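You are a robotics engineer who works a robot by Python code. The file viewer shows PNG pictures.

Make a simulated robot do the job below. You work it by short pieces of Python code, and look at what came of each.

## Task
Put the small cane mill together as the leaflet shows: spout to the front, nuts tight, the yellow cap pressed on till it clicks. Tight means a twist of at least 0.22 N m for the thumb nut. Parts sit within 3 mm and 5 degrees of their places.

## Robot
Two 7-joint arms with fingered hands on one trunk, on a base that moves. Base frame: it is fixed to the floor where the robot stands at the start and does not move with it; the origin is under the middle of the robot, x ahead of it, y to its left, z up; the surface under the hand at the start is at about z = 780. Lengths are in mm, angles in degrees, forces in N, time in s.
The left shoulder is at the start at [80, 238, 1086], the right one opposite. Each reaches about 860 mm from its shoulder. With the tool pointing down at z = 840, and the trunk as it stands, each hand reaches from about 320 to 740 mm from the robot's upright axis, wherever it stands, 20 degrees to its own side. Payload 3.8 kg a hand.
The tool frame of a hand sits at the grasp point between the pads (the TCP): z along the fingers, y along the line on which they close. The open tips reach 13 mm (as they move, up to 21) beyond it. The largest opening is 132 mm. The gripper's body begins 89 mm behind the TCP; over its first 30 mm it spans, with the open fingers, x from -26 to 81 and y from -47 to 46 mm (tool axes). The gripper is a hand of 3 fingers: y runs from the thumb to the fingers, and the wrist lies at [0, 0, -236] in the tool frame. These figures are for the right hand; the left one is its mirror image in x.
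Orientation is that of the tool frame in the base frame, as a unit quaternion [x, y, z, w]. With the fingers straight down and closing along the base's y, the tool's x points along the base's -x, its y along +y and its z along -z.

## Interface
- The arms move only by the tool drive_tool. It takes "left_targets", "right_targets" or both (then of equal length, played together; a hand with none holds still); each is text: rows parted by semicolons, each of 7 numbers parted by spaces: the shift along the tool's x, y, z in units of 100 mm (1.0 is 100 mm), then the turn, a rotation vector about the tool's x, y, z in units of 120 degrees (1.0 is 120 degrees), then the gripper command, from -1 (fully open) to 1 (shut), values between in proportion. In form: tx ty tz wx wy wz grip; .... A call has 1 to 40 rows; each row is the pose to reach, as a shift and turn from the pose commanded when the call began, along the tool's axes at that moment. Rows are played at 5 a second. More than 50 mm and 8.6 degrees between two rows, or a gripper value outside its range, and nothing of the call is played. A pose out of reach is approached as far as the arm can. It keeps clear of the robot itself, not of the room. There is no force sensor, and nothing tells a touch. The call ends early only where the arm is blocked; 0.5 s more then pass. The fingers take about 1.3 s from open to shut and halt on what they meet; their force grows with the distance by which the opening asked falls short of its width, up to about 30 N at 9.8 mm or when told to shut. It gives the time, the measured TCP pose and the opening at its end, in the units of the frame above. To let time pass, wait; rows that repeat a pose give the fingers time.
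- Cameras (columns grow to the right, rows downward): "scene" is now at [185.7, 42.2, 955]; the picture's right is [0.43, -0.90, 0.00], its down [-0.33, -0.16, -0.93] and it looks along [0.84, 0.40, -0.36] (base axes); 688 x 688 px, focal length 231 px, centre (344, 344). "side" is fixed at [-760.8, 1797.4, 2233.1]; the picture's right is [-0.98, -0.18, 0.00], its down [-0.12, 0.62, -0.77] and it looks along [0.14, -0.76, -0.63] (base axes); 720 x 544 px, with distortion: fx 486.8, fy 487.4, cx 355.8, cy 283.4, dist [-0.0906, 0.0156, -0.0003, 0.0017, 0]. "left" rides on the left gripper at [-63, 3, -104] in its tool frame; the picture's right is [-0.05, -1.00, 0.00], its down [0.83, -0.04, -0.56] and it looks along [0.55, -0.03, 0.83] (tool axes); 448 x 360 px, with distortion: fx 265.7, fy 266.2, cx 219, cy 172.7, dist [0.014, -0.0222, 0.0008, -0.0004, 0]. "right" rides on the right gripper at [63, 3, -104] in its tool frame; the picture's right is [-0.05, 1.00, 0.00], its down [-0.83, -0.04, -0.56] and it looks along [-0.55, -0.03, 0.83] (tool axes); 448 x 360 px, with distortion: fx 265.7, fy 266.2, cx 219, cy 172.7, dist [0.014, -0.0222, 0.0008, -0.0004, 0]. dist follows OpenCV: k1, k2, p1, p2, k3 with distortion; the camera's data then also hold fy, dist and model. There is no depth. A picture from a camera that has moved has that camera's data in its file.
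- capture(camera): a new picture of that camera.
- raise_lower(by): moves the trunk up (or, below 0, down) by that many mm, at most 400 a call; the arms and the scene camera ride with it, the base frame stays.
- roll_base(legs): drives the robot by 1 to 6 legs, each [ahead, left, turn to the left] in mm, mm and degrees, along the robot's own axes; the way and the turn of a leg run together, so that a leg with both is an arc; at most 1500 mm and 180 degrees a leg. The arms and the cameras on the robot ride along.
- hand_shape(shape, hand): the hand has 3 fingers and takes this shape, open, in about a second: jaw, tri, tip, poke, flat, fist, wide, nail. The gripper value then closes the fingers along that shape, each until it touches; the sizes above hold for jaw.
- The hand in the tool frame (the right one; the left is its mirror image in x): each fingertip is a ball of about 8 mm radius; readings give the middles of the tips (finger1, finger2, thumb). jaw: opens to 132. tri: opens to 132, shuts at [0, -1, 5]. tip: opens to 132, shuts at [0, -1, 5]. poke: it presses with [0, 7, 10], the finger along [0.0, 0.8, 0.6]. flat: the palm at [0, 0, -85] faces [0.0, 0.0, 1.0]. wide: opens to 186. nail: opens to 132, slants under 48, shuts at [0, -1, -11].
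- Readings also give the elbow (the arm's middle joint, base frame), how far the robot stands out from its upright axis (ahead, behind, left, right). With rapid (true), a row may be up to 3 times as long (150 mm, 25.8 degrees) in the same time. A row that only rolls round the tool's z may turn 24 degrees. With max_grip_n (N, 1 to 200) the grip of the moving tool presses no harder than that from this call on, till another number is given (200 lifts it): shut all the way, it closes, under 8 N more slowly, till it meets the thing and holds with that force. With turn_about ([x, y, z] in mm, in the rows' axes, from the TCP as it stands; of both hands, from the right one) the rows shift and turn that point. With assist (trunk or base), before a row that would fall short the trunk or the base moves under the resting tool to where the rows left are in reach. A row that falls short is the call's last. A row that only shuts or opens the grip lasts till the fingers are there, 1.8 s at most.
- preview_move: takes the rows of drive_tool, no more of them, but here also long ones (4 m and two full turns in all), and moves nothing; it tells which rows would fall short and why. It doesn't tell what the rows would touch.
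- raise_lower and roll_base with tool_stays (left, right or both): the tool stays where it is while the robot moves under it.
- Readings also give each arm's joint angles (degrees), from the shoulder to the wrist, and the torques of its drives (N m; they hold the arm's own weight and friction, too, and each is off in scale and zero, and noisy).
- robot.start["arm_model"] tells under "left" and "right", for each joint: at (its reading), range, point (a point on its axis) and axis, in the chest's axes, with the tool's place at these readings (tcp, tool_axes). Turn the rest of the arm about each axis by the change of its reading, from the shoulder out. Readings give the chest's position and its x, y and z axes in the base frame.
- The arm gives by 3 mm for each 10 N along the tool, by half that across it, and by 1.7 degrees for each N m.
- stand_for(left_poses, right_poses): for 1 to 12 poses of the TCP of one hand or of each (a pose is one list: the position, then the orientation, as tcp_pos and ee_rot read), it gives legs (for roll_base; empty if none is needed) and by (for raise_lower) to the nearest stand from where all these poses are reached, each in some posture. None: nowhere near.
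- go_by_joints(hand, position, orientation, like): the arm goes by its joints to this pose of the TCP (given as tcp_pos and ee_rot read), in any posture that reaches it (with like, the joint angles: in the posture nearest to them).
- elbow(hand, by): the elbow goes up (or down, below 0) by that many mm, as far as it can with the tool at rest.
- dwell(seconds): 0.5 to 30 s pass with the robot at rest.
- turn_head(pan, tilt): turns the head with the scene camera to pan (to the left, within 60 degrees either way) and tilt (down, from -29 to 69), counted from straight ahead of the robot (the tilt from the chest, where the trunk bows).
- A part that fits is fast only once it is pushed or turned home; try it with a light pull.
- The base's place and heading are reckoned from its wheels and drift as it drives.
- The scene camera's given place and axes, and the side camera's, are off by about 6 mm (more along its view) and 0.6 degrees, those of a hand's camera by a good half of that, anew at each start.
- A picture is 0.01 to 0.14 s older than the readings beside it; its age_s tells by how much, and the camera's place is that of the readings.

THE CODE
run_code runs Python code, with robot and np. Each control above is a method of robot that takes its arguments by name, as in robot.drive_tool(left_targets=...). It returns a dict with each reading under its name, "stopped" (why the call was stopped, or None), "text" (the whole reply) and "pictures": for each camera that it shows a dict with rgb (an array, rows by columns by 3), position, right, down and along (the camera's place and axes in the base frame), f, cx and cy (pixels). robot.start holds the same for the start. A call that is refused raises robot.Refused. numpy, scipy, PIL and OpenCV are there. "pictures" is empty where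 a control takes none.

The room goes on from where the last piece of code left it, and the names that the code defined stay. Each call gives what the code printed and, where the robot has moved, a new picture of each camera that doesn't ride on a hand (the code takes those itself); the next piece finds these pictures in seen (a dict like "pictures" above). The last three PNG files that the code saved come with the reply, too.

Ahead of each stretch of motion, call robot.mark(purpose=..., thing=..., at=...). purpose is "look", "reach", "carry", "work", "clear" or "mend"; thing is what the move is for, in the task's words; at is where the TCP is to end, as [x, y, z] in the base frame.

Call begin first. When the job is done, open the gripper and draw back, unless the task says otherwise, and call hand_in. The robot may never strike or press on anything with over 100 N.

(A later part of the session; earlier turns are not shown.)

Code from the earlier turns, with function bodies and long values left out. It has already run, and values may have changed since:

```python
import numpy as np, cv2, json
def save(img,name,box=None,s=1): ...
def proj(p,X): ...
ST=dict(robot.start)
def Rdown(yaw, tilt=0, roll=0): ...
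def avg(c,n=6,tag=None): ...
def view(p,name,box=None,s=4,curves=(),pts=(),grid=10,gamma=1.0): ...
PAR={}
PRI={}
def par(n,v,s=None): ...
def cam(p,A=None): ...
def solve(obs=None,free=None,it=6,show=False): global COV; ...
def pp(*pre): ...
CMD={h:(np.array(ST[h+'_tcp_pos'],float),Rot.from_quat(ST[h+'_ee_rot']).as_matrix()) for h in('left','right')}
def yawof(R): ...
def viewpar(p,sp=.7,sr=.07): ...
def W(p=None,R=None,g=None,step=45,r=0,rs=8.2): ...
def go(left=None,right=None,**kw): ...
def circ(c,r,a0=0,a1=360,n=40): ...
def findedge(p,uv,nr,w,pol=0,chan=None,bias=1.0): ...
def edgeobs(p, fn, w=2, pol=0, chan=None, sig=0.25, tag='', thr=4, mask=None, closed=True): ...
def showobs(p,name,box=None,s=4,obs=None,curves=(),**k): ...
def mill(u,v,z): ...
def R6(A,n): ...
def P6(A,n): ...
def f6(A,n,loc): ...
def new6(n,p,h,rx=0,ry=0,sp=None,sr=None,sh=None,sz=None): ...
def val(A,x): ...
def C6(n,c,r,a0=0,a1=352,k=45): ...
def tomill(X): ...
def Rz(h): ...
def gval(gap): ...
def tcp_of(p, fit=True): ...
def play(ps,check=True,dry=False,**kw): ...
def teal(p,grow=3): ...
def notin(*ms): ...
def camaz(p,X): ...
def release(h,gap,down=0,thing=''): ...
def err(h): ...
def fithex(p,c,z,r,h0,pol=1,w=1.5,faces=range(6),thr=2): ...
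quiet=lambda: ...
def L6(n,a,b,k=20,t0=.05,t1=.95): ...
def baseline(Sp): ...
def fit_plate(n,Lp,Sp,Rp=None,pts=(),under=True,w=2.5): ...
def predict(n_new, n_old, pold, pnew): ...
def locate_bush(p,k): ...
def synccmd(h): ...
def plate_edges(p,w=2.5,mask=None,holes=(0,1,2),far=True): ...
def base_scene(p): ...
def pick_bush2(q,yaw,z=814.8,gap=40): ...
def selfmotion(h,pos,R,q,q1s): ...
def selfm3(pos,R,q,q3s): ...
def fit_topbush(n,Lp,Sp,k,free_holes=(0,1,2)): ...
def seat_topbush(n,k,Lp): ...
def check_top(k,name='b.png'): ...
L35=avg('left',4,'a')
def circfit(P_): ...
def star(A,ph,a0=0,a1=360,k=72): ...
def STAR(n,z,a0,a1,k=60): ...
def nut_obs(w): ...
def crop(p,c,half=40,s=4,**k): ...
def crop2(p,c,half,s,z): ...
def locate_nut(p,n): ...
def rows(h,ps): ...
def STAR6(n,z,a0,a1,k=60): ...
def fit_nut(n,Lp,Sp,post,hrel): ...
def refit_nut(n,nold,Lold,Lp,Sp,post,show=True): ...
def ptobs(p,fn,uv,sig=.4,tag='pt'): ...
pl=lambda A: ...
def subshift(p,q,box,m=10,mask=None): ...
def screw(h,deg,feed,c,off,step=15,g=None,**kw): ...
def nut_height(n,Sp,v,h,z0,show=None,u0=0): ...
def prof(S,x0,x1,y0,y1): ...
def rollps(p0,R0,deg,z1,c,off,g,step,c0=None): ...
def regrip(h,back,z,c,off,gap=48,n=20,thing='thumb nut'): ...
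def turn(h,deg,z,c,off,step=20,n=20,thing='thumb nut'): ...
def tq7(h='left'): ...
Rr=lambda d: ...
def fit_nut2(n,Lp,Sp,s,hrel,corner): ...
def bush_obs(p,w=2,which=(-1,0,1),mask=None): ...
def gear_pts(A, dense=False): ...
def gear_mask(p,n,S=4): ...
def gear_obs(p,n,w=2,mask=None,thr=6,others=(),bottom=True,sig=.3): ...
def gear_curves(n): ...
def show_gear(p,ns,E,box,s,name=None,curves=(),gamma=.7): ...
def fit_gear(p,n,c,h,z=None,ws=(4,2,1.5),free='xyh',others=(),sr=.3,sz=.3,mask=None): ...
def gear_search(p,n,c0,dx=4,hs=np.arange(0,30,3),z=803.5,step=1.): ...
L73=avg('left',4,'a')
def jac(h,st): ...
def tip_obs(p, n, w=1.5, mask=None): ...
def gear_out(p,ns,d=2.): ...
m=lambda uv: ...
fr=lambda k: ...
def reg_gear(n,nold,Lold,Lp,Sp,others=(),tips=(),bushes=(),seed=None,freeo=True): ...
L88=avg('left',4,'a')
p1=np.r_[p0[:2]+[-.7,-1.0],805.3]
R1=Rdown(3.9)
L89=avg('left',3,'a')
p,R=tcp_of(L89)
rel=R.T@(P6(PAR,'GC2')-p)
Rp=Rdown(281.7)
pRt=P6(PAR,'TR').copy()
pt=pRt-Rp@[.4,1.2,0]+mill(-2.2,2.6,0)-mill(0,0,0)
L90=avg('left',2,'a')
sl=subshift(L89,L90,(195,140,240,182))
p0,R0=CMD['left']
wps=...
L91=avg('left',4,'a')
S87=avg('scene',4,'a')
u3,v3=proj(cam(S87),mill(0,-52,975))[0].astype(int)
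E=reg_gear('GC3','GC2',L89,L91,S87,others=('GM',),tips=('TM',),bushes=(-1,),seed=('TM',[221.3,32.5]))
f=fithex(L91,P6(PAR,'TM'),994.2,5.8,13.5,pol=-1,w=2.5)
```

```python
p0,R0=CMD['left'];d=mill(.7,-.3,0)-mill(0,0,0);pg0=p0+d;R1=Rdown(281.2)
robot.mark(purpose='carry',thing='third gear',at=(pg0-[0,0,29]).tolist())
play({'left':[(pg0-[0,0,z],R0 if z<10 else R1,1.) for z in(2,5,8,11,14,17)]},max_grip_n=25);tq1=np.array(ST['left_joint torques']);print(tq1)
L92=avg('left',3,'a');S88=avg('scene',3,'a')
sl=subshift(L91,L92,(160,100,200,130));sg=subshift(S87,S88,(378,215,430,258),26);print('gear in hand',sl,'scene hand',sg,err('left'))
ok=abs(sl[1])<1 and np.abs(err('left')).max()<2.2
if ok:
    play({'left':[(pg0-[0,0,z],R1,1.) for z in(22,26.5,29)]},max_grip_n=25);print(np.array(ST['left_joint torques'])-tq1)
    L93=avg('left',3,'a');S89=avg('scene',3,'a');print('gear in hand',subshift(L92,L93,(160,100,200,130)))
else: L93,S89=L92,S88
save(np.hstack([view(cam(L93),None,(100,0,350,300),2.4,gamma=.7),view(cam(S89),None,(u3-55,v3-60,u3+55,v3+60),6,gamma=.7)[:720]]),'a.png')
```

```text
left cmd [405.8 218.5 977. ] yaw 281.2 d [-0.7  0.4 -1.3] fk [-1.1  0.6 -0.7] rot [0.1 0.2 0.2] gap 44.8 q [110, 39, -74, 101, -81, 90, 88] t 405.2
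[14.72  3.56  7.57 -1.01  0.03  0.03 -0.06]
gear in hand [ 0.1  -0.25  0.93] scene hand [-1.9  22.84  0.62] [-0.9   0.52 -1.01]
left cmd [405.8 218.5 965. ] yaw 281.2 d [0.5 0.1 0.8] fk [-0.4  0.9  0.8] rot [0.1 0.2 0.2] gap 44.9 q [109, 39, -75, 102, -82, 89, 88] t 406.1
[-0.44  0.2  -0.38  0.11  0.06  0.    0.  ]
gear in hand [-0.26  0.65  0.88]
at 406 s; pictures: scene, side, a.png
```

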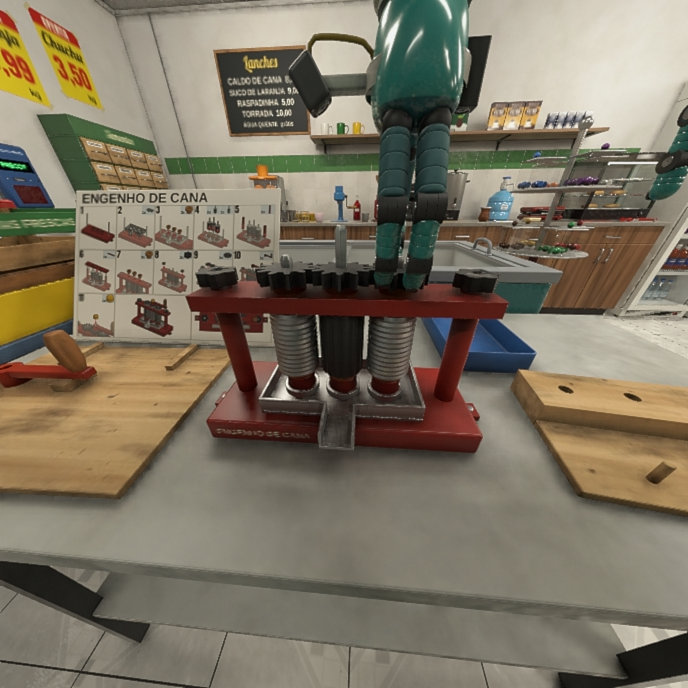

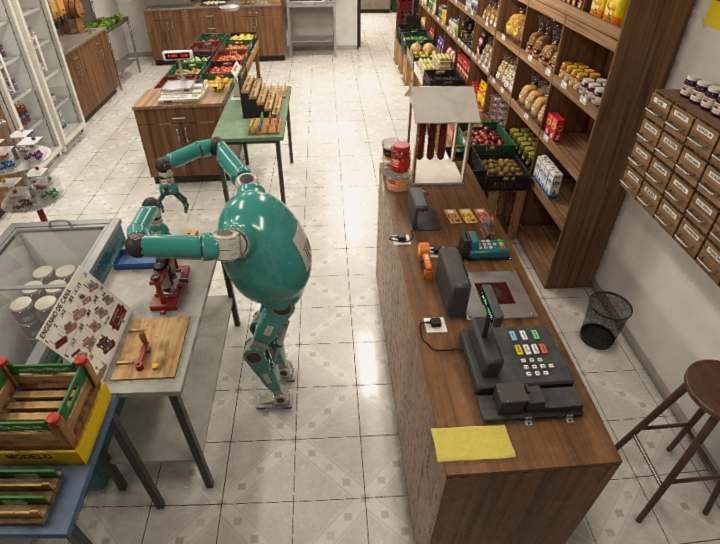

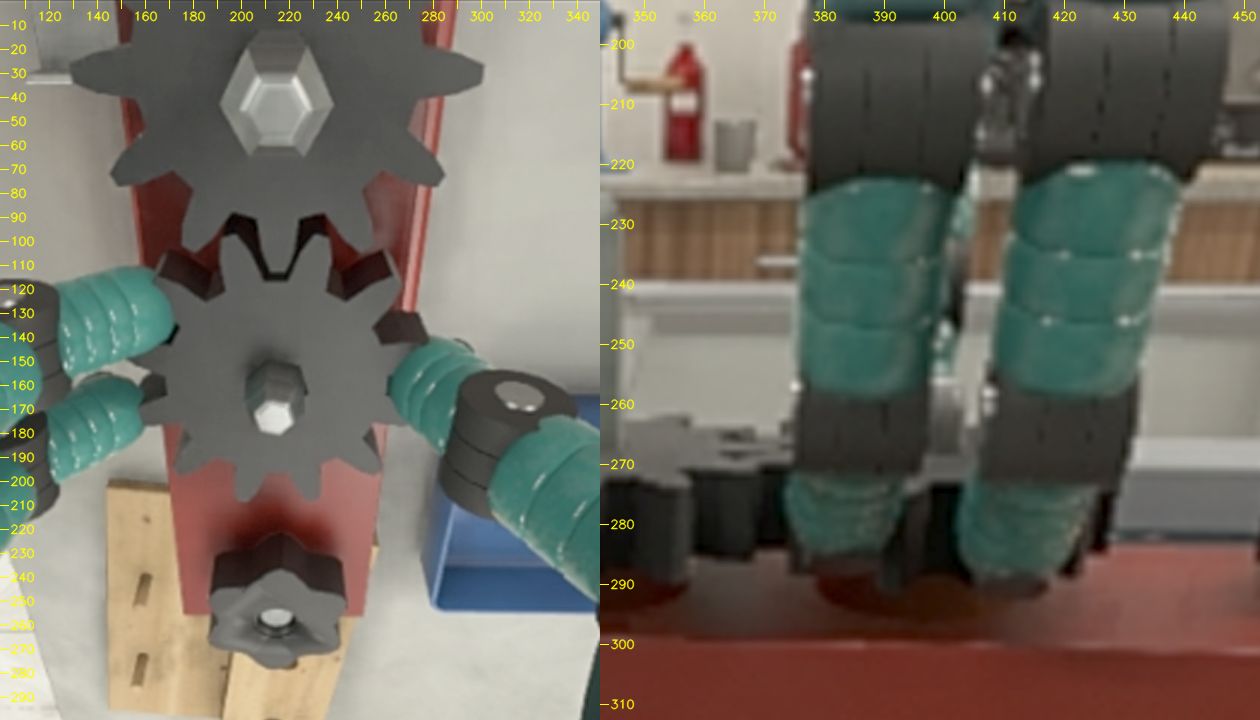

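```python
print({k:round(float(PAR[k]),2) for k in PAR if k[0] in 'kK' or k.startswith(('cr','cap','y','Y'))})
view(cam(L35),'a.png',None,2.3,grid=40,gamma=.8)
view(cam(L73),'b.png',None,1.5,grid=40,gamma=.8) if 0 else view(cam(S89),'b.png',(0,320,130,420),8,gamma=.8)
print(cam(L35)['position'],cam(L35)['along'])
```

```text
{}
[304.45 741.14 949.95] [-0.39 -0.4  -0.83]
at 406 s; pictures: a.png, b.png
```

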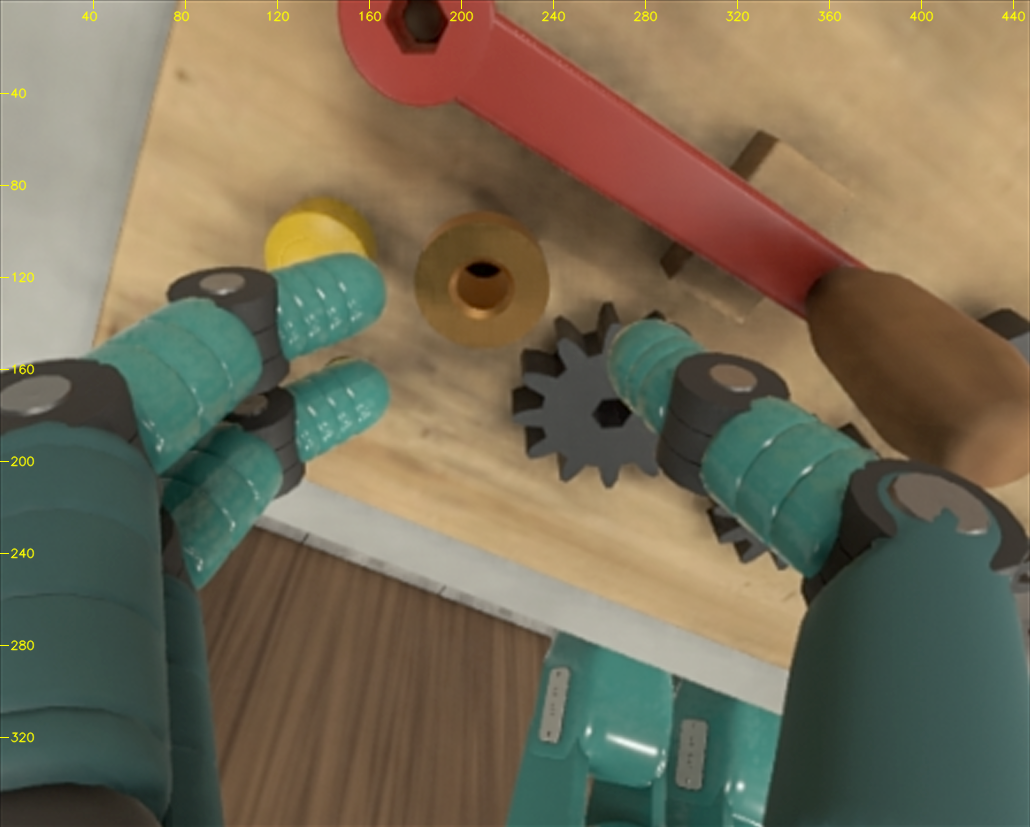

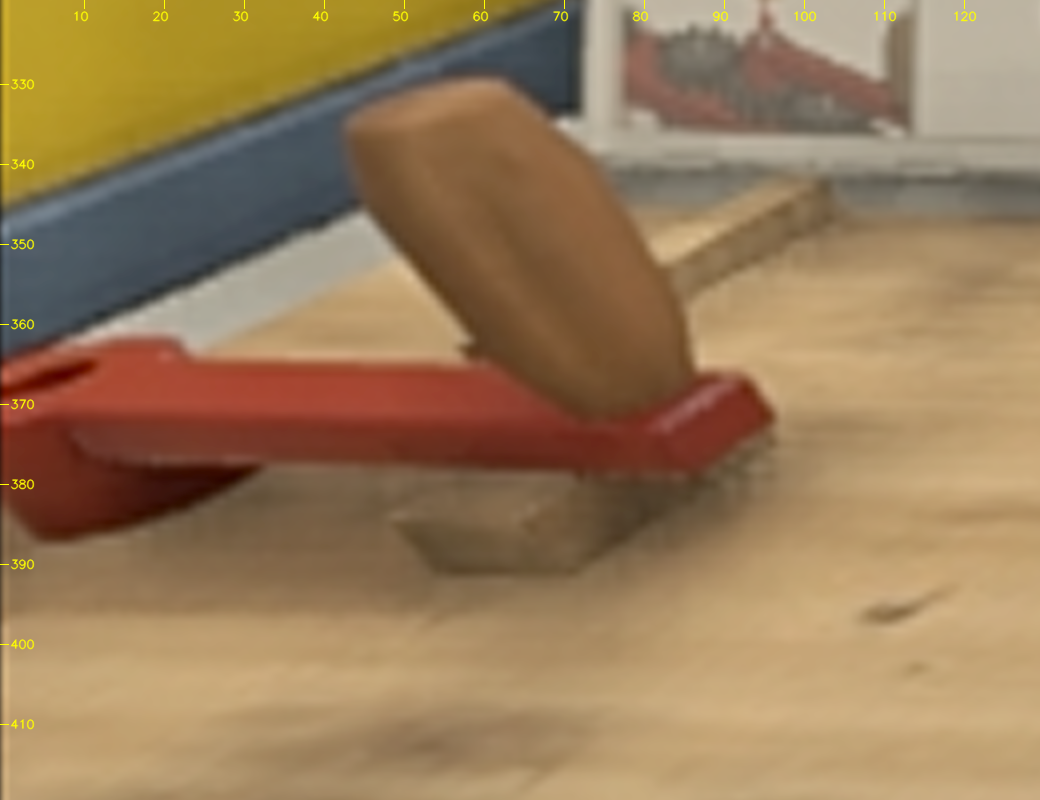

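```python
for k,v in dict(kr=14.5,kw=10.,kt=9.,kl=125.,kh=25.).items(): par(k,v,4.)
new6('K0',[287.9,747.0,814.0],285.,sr=.2,sz=4.,sp=4.)
def crank_curves(n):
    A=PAR;w,t,l=A['kw'],A['kt'],A['kl'];x0=np.sqrt(A['kr']**2-w*w)
    top=np.array([[x0,w,0],[l,w,0],[l,-w,0],[x0,-w,0]])
    return [f6(A,n,top),f6(A,n,top-[0,0,t]),f6(A,n,circ([0,0,0],A['kr'])),f6(A,n,circ([0,0,-A['kh']],A['kr'])),f6(A,n,circ([0,0,0],6,30,390,7))]
viewpar(S89,2,.2);Es=plate_edges(S89,2.5,notin(teal(S89,2)),holes=(),far=False)+base_scene(S89)
with quiet(): solve(Es,lambda k:k.startswith('v%d_'%S89['id']))
P_=lambda x,y,z:(lambda A,o=None:f6(A,'K0',[[val(A,x),val(A,y),val(A,z)]]))
mk=lambda k:(lambda A:-A[k])
E0=ptobs(L88,P_('kl',mk('kw'),mk('kt')),[175.5,226])+ptobs(L88,P_('kl',mk('kw'),0),[174,238])+ptobs(S89,P_('kl',mk('kw'),mk('kt')),[86.5,378.8])+ptobs(S89,P_('kl','kw',mk('kt')),[96.3,371.8])+ptobs(S89,P_('kl','kw',0),[91.5,366])+ptobs(L35,P_(0,0,0),[183,8],1.)
fr=lambda k:k.startswith('K0') or k in('kr','kw','kt','kl','kh')
solve(E0,fr)
red=[1,-1,0]
for w in(5,2.5,1.5):
    E=E0[:]
    E+=edgeobs(L35,L6('K0',(18,'kw',0),(95,'kw',0),20),w,closed=False,chan=red,tag='a')+edgeobs(L35,L6('K0',(18,mk('kw'),0),(95,mk('kw'),0),20),w,closed=False,chan=red,tag='b')
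    E+=edgeobs(L35,C6('K0',(0,0,0),'kr',170,300,20),w,-1,chan=red,tag='hub')
    E+=edgeobs(L88,L6('K0',(45,mk('kw'),mk('kt')),(120,mk('kw'),mk('kt')),20),w,closed=False,chan=red,tag='low')+edgeobs(L88,L6('K0',(40,mk('kw'),0),(98,mk('kw'),0),20),w,closed=False,chan=[0,1,1],tag='top')+edgeobs(L88,L6('K0',(20,'kw',0),(98,'kw',0),20),w,closed=False,chan=[1,0,-1],tag='far',mask=notin(teal(L88,3)))
    E+=edgeobs(S89,L6('K0',(20,'kw',0),(75,'kw',0),15),min(w,2),closed=False,chan=red,tag='sfar')+edgeobs(S89,L6('K0',(50,mk('kw'),mk('kt')),(120,mk('kw'),mk('kt')),15),min(w,2),closed=False,chan=red,tag='slow')
    az=camaz(S89,P6(PAR,'K0'))-PAR['K0h'];E+=edgeobs(S89,C6('K0',(0,0,mk('kh')),'kr',az-60,az+60,14),w,-1,chan=red,tag='hubbottom')
    solve(E,fr)
pp('K0','kr','kw','kt','kl','kh')
a=view(cam(L35),None,(130,0,400,160),2.2,curves=crank_curves('K0'),grid=40);b=view(cam(L88),None,(160,160,430,320),2.2,curves=crank_curves('K0'),grid=40);c=view(cam(S89),None,(0,345,108,400),11,curves=crank_curves('K0'))
save(np.vstack([np.hstack([a,b]),c]),'a.png')
```

```text
median abs px 0.25
median abs px 0.27
median abs px 0.25
median abs px 0.14
kr=15.01(0.10)  kw=8.90(0.03)  kt=11.82(0.13)  kl=125.75(0.23)  kh=22.08(0.26)  K0x=289.73(0.09)  K0y=747.63(0.10)  K0z=813.39(0.16)  K0h=284.83(0.08)  K0rx=0.06(0.19)  K0ry=-0.01(0.13)
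at 406 s; pictures: a.png
```

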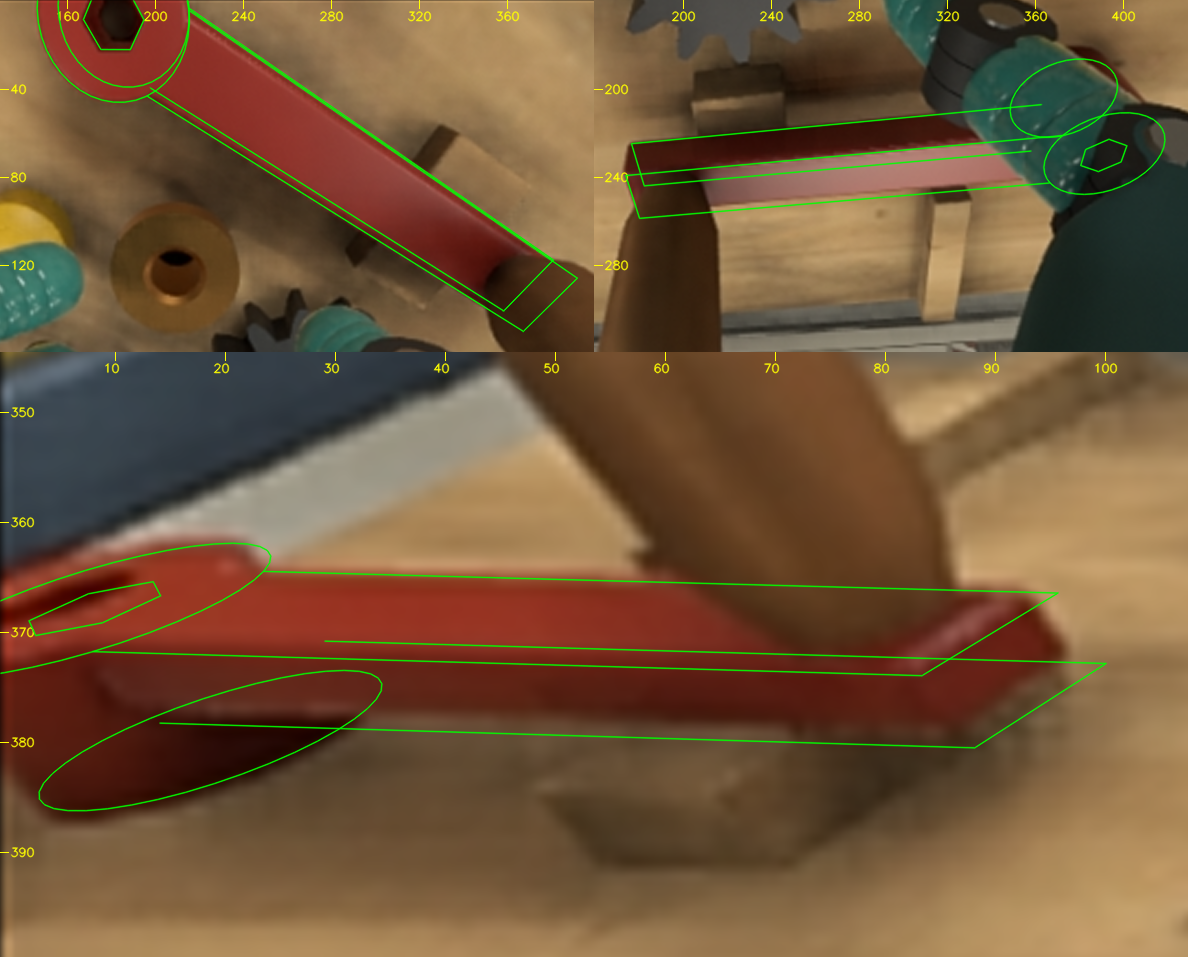

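```python
release('left',66,thing='third gear')
p0,R0=CMD['left'];Rk=Rdown(284.9);K=np.array([289.0,747.3,0])+54*Rk[:,0];g42=gval(42)
wps=[W(p0+[0,0,62],R0,gval(66),step=30,r=12),W(mill(-20,130,1030),Rk,gval(55),r=60),W(K+[0,-12,935],Rk,g42,r=35),W(K+[0,0,865],Rk,step=35),W(K+[0,0,834],Rk,step=16)]
robot.mark(purpose='reach',thing='crank',at=(K+[0,0,812.5]).tolist())
go(wps)
L94=avg('left',4,'a');S90=avg('scene',4,'a')
view(cam(L94),'a.png',None,2.4,curves=crank_curves('K0'),grid=40,gamma=.8)
view(cam(S90),'b.png',(180,215,520,320),3.5,gamma=.7)
```

```text
left cmd [405.8 218.5 965. ] yaw 281.2 d [ 1.   1.9 -0.6] fk [0.1 1.7 0.1] rot [0.1 0.2 0.2] gap 67.7 q [109, 39, -75, 102, -83, 89, 88] t 407.4
left cmd [302.9 695.1 834. ] yaw 284.9 d [ 0.3 -0.6 -1.4] fk [-0.9 -1.4  0.1] rot [-0.   0.3 -0. ] gap 43.4 q [71, 98, -80, 102, -83, 62, 25] t 411.6
at 412 s; pictures: scene, side, a.png, b.png
```

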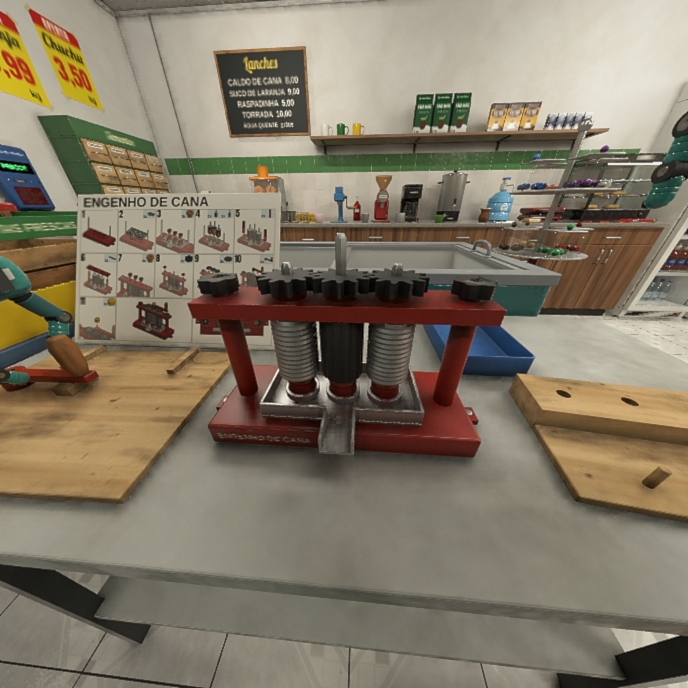

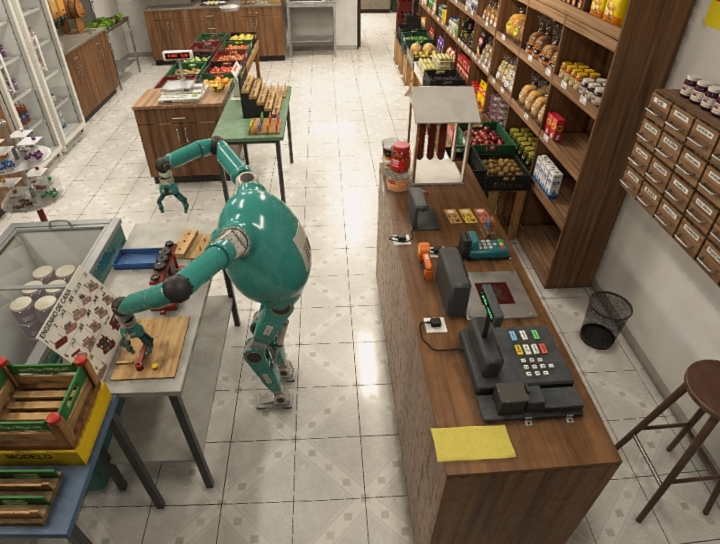

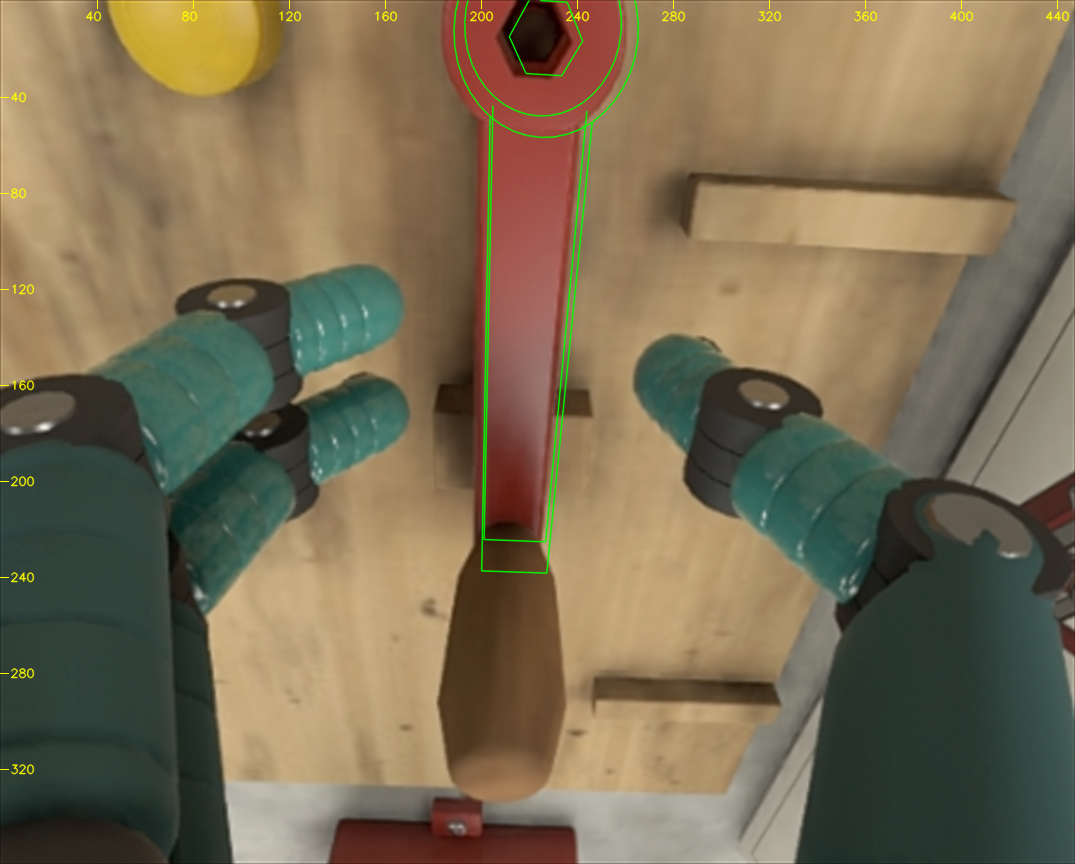

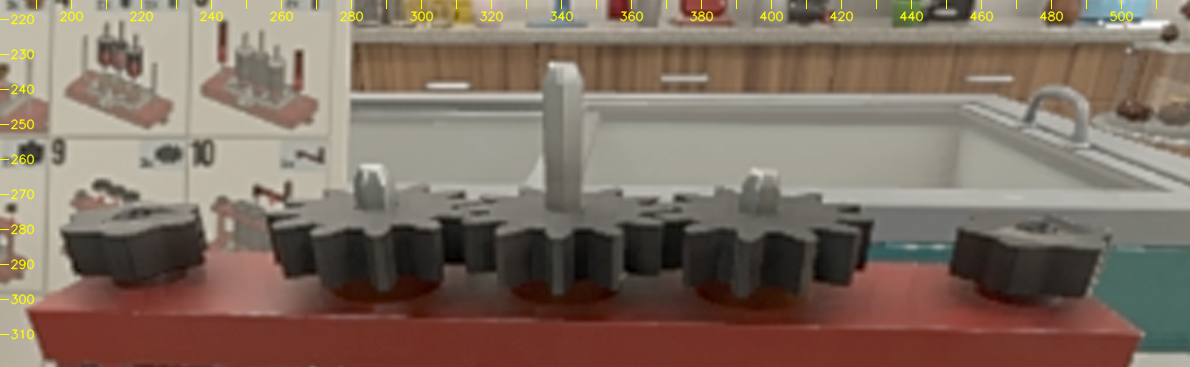

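```python
par('khx',6.1,.5)
def crank_obs(p,n,w=2,mask=None):
    m=notin(teal(p,3)) if mask is None else mask;c=cam(p)
    inb=lambda uv:m(uv)&(uv[:,1]>3)
    E=edgeobs(p,L6(n,(16,'kw',0),(100,'kw',0),30),w,closed=False,chan=red,tag='a',mask=inb)+edgeobs(p,L6(n,(16,mk('kw'),0),(100,mk('kw'),0),30),w,closed=False,chan=red,tag='b',mask=inb)
    E+=edgeobs(p,C6(n,(0,0,0),'kr',45,315,50),w,-1,chan=red,tag='hub',mask=inb)
    for f in range(6):
        def fn(A,o=None,f=f):
            a=np.radians([30+60*f,90+60*f]);V=np.c_[np.cos(a),np.sin(a),[0,0]]*A['khx'];t=np.linspace(.25,.75,4)[:,None];return f6(A,n,V[0]*(1-t)+V[1]*t)
        uv=proj(c,fn(PAR));tg=uv[-1]-uv[0];nr=np.array([tg[1],-tg[0]]);nr/=np.linalg.norm(nr)
        if (uv.mean(0)-proj(c,P6(PAR,n))[0])@nr<0: nr=-nr
        nr=np.tile(nr,(4,1));ok=uv[:,1]>3
        if not ok.any(): continue
        e,st=findedge(p,uv,nr,min(w,2),1,[1,0,0]);ok&=st>5
        if ok.sum(): E.append(dict(p=p,fn=(lambda fn,ok:lambda A,o=None:fn(A)[ok])(fn,ok),uv=e[ok],n=nr[ok],sig=.4,tag='hex'))
    return E
viewpar(L94,2.)
for L in(L35,L88):
    for i in range(3): PRI['v%d_%d'%(L['id'],i)]=(0,1.5)
for i in range(3): PRI['v%d_%d'%(L94['id'],i)]=(0,.7)
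PAR['K0x']-=2.1;PAR['K0y']-=.5
for L in (L35,L88):
    with quiet(): solve([o for o in E if o['p'] is L],lambda k:k.startswith('v%d_'%L['id']))
Eold=[o for o in E if o['p'] is not S89]
for w in(4,2,1.5):
    En=crank_obs(L94,'K0',w);solve(En+Eold,lambda k:k.startswith(('K0','v%d_'%L35['id'],'v%d_'%L88['id'])) or k in('kr','kw','kt','kl','khx'))
pp('K0','kr','kw','kt','kl','khx','v%d_'%L35['id'],'v%d_'%L88['id'])
p,R=tcp_of(L94);print('hub in tool',R.T@(P6(PAR,'K0')-p),PAR['K0h']-yawof(R),p)
showobs(L94,'a.png',(150,0,300,250),4,obs=En,curves=crank_curves('K0')[:1],gamma=.7)
```

```text
median abs px 0.11
median abs px 0.12
median abs px 0.12
v124_0=-0.89(0.37)  v124_1=1.57(0.32)  v124_2=1.00(0.49)  v124_3=-0.01(0.07)  v124_4=-0.03(0.07)  v124_5=0.04(0.06)  v223_0=-0.01(1.40)  v223_1=-0.32(1.30)  v223_2=0.11(1.49)  v223_3=-0.00(0.07)  v223_4=0.00(0.07)  v223_5=-0.01(0.07)  kr=14.85(0.21)  kw=8.81(0.13)  kt=11.59(0.19)  kl=125.13(1.48)  K0x=287.91(0.06)  K0y=746.88(0.11)  K0z=814.72(1.68)  K0h=284.78(0.04)  K0rx=-0.02(0.20)  K0ry=0.04(0.14)  khx=6.17(0.10)
hub in tool [-54.34   1.15  19.7 ] 0.08506830927888132 [302.9  694.62 834.4 ]
at 412 s; pictures: a.png
```

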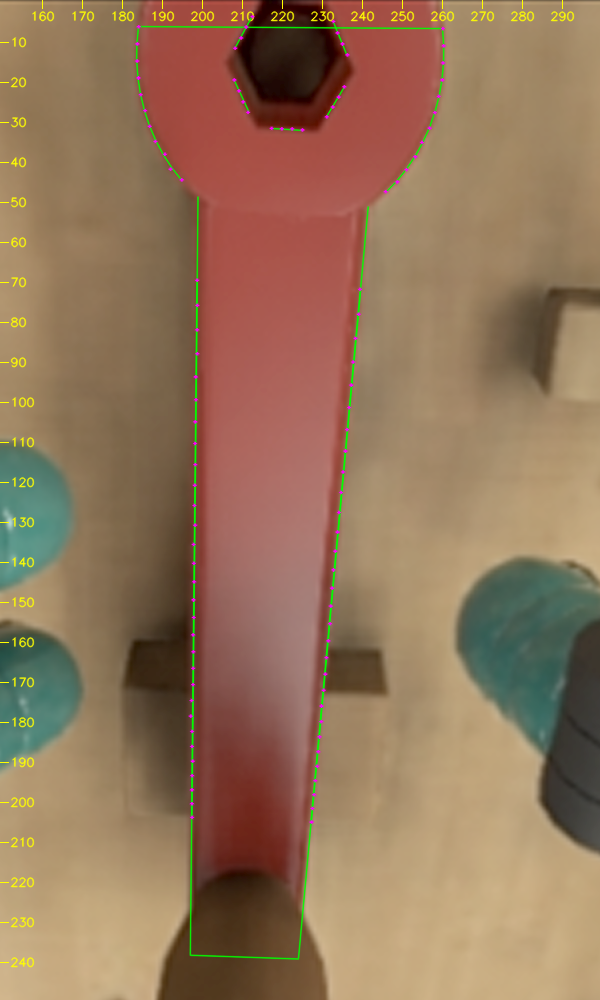

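```python
for k in('kr','kw','kt','kl','khx'): PRI[k]=(PAR[k],.02)
p0,R0=CMD['left'];p1=np.r_[p0[:2]+[-.3,-.3],812.5]
robot.mark(purpose='reach',thing='crank',at=p1.tolist())
play({'left':[(p1+[0,0,z],R0,gval(g)) for z,g in((14,38),(5,33),(0,30))]+[(p1,R0,1.)]*2},max_grip_n=30)
def fit_crank(p,n,ws=(4,2,1.5),tilt=True):
    for i,w in enumerate(ws):
        E=crank_obs(p,n,w)
        with quiet(): solve(E,lambda k:k in[n+x for x in(('x','y','h') if i==0 else('x','y','z','h','rx','ry'))])
    t,R=tcp_of(p);print(n,'hub in tool',(R.T@(P6(PAR,n)-t)).round(2),'dh %.2f'%(PAR[n+'h']-yawof(R)),'rx %.2f ry %.2f'%(PAR[n+'rx'],PAR[n+'ry']));return E
L95=avg('left',3,'a');viewpar(L95);new6('K1',P6(PAR,'K0'),PAR['K0h'],sr=.3,sz=2);E=fit_crank(L95,'K1');print(ST['left_fingertips'],np.array(ST['left_joint torques']))
assert 13<ST['left_finger_gap']<19
pK=P6(PAR,'TM').copy();pK[2]=0
robot.mark(purpose='carry',thing='crank',at=(pK+54.3*Rdown(283.7)[:,0]+[0,0,988]).tolist())
play({'left':[(p1+[0,0,z],R0,1.) for z in(3,10,22)]},max_grip_n=30)
L96=avg('left',3,'a');viewpar(L96);predict('K2','K1',L95,L96);E=fit_crank(L96,'K2');print(ST['left_fingertips'],np.array(ST['left_joint torques']))
print('handle top shift',subshift(L95,L96,(180,300,240,345),12),'handle foot',subshift(L95,L96,(190,225,235,255)))
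save(np.hstack([view(cam(L95),None,(100,0,340,360),2.4,grid=40,gamma=.7),showobs(L96,None,(100,0,340,360),2.4,obs=E,grid=40,gamma=.7)]),'a.png')
```

```text
left cmd [302.6 694.8 812.5] yaw 284.9 d [ 0.2 -0.3  0.6] fk [-1.  -0.9  1.1] rot [-0.   0.2 -0. ] gap 19.4 q [70, 96, -80, 101, -84, 60, 25] t 414.0
K1 hub in tool [-54.15   3.19  -1.96] dh 2.94 rx 0.20 ry 0.20
[[-12.2, 14.8, 3.0], [12.4, 12.8, 4.9], [0.5, -14.8, 2.3]] [ 8.32  8.86  6.65 -0.81  0.04  0.   -0.07]
Traceback (most recent call last):
  File "code177", line 11, in <module>
    assert 13<ST['left_finger_gap']<19
           ^^^^^^^^^^^^^^^^^^^^^^^^^^^
AssertionError
at 414 s; pictures: scene, side
```

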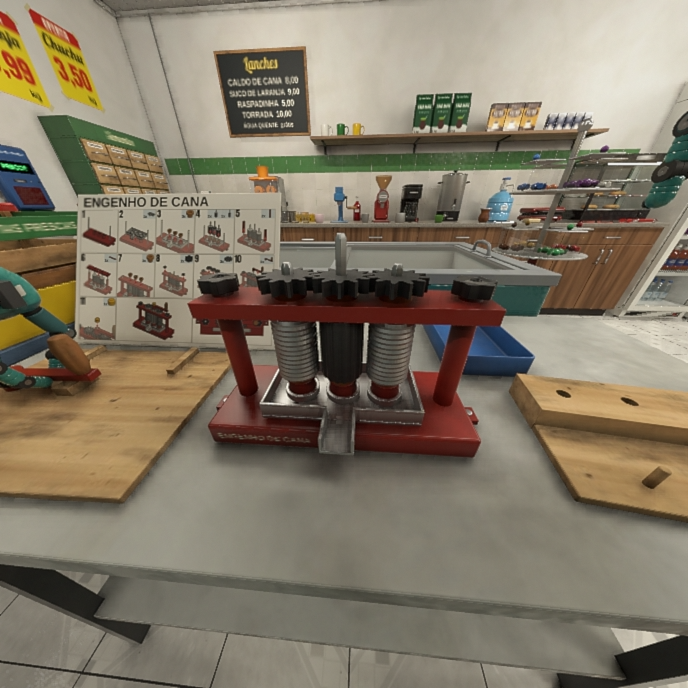

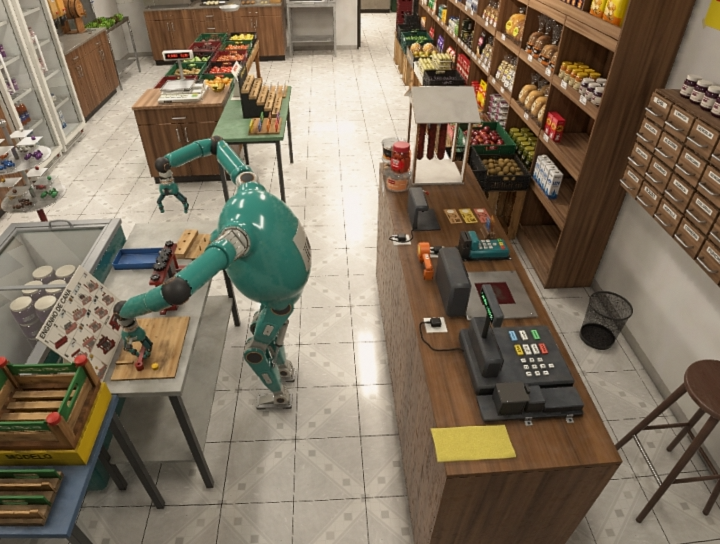

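```python
pK=P6(PAR,'TM').copy();pK[2]=0
robot.mark(purpose='carry',thing='crank',at=(pK+54.3*Rdown(283.7)[:,0]+[0,0,988]).tolist())
play({'left':[(p1+[0,0,z],R0,1.) for z in(3,10,22)]},max_grip_n=30)
L96=avg('left',3,'a');viewpar(L96);predict('K2','K1',L95,L96);E=fit_crank(L96,'K2');print(ST['left_fingertips'],np.array(ST['left_joint torques']))
print('handle top shift',subshift(L95,L96,(180,300,240,345),12),'handle foot',subshift(L95,L96,(190,225,235,255)))
save(np.hstack([view(cam(L95),None,(100,0,340,360),2.4,grid=40,gamma=.7),showobs(L96,None,(100,0,340,360),2.4,obs=E,grid=40,gamma=.7)]),'a.png')
```

```text
left cmd [302.6 694.8 834.5] yaw 284.9 d [ 1.9  0.8 -0.5] fk [0.  1.2 0.9] rot [-0.   0.2 -0. ] gap 19.1 q [71, 98, -79, 102, -83, 63, 24] t 415.2
K2 hub in tool [-53.87   3.4   -3.16] dh -356.86 rx 5.91 ry 2.95
[[-12.2, 14.8, 3.0], [12.4, 12.8, 4.9], [0.5, -14.8, 2.3]] [ 8.68  9.04  7.01 -1.17  0.08  0.04 -0.06]
handle top shift [-0.06 -3.01  0.98] handle foot [ 0.19 -1.49  0.95]
at 415 s; pictures: scene, side, a.png
```

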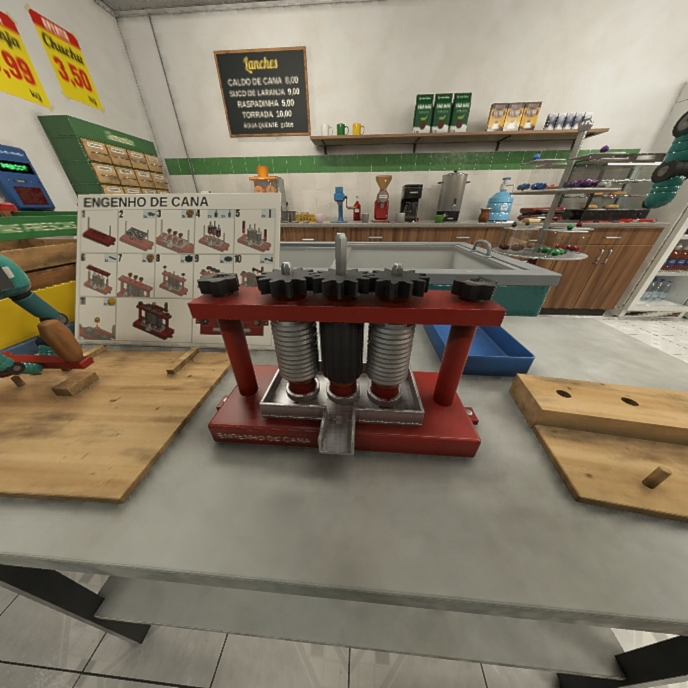

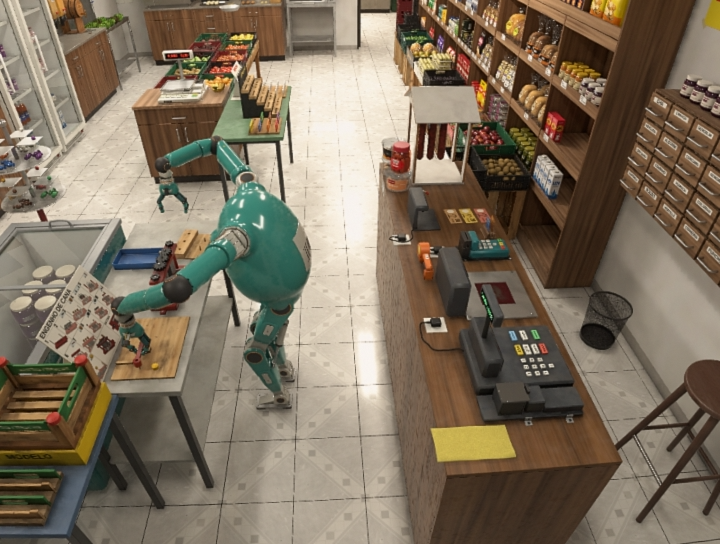

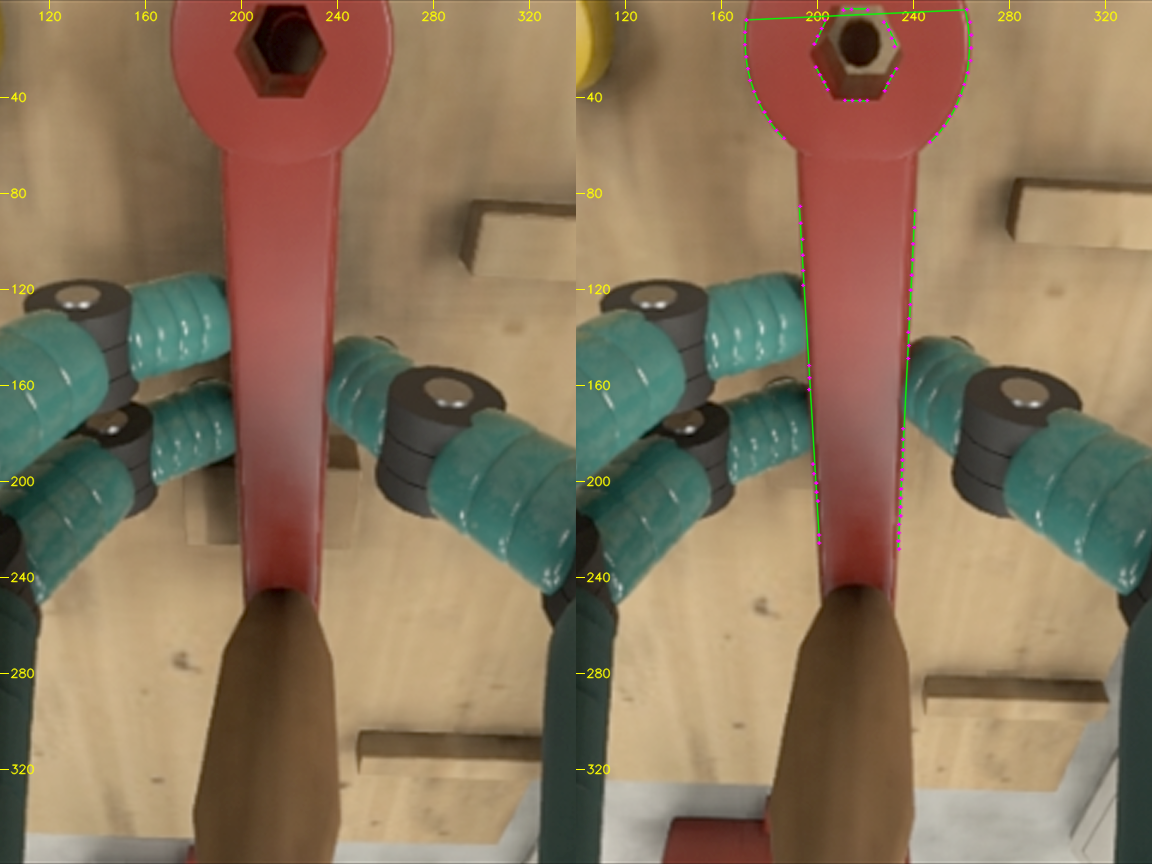

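```python
PAR['kh']=25.;PRI['kh']=(25.,.5)
PAR['K2rx']=.2;PAR['K2ry']=1.4;PRI['K2rx']=(.2,.1);PRI['K2ry']=(1.4,.2);E=fit_crank(L96,'K2',(2,1.5,1.5))
def relpose(L,n):
    t,R=tcp_of(L);return R.T@(P6(PAR,n)-t),R.T@R6(PAR,n)
pr,Rr_=relpose(L96,'K2');print(pr)
Rt=Rz(283.75)@Rr_.T;pt=pK-Rt@pr+mill(-2.0,2.4,0)-mill(0,0,0);print(pt,yawof(Rt),Rt[:,2])
p0,R0=CMD['left']
wps=[W(p0+[0,0,50],R0,step=22,r=20),W(mill(-15,330,985),Rt,r=70,step=38),W(mill(-3,170,1046),Rt,r=60,step=38),W(pt+[0,0,1046],Rt,r=10,step=35),W(pt+[0,0,1029.5],Rt,step=10)]
robot.mark(purpose='carry',thing='crank',at=(pt+[0,0,989]).tolist())
go(wps,max_grip_n=30)
L97=avg('left',4,'a');S91=avg('scene',4,'a');R51=avg('right',3,'a')
print('handle top shift',subshift(L96,L97,(180,300,240,345),12),'handle foot',subshift(L96,L97,(196,225,230,255)),'hub',subshift(L96,L97,(190,30,250,75)))
view(cam(L97),'a.png',(110,0,330,200),4.5,gamma=.7);view(cam(S91),'b.png',(300,100,520,310),5,gamma=.7)
```

```text
K2 hub in tool [-53.78   3.25  -2.2 ] dh -356.92 rx 0.23 ry 1.63
[-53.78   3.25  -2.2 ]
[405.32 216.54  -0.67] 280.67382666646074 [-0.   -0.03 -1.  ]
left cmd [ 405.3  216.5 1028.8] yaw 280.7 d [ 1.5  0.4 -1.9] fk [0.8 0.2 0.2] rot [-0.1 -0.1 -0.1] gap 19.0 q [114, 41, -71, 100, -76, 92, 85] t 419.6
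handle top shift [ 2.98 -1.9   0.91] handle foot [  0.   -10.     0.94] hub [ 5.62 -2.42  0.61]
at 420 s; pictures: scene, side, a.png, b.png
```

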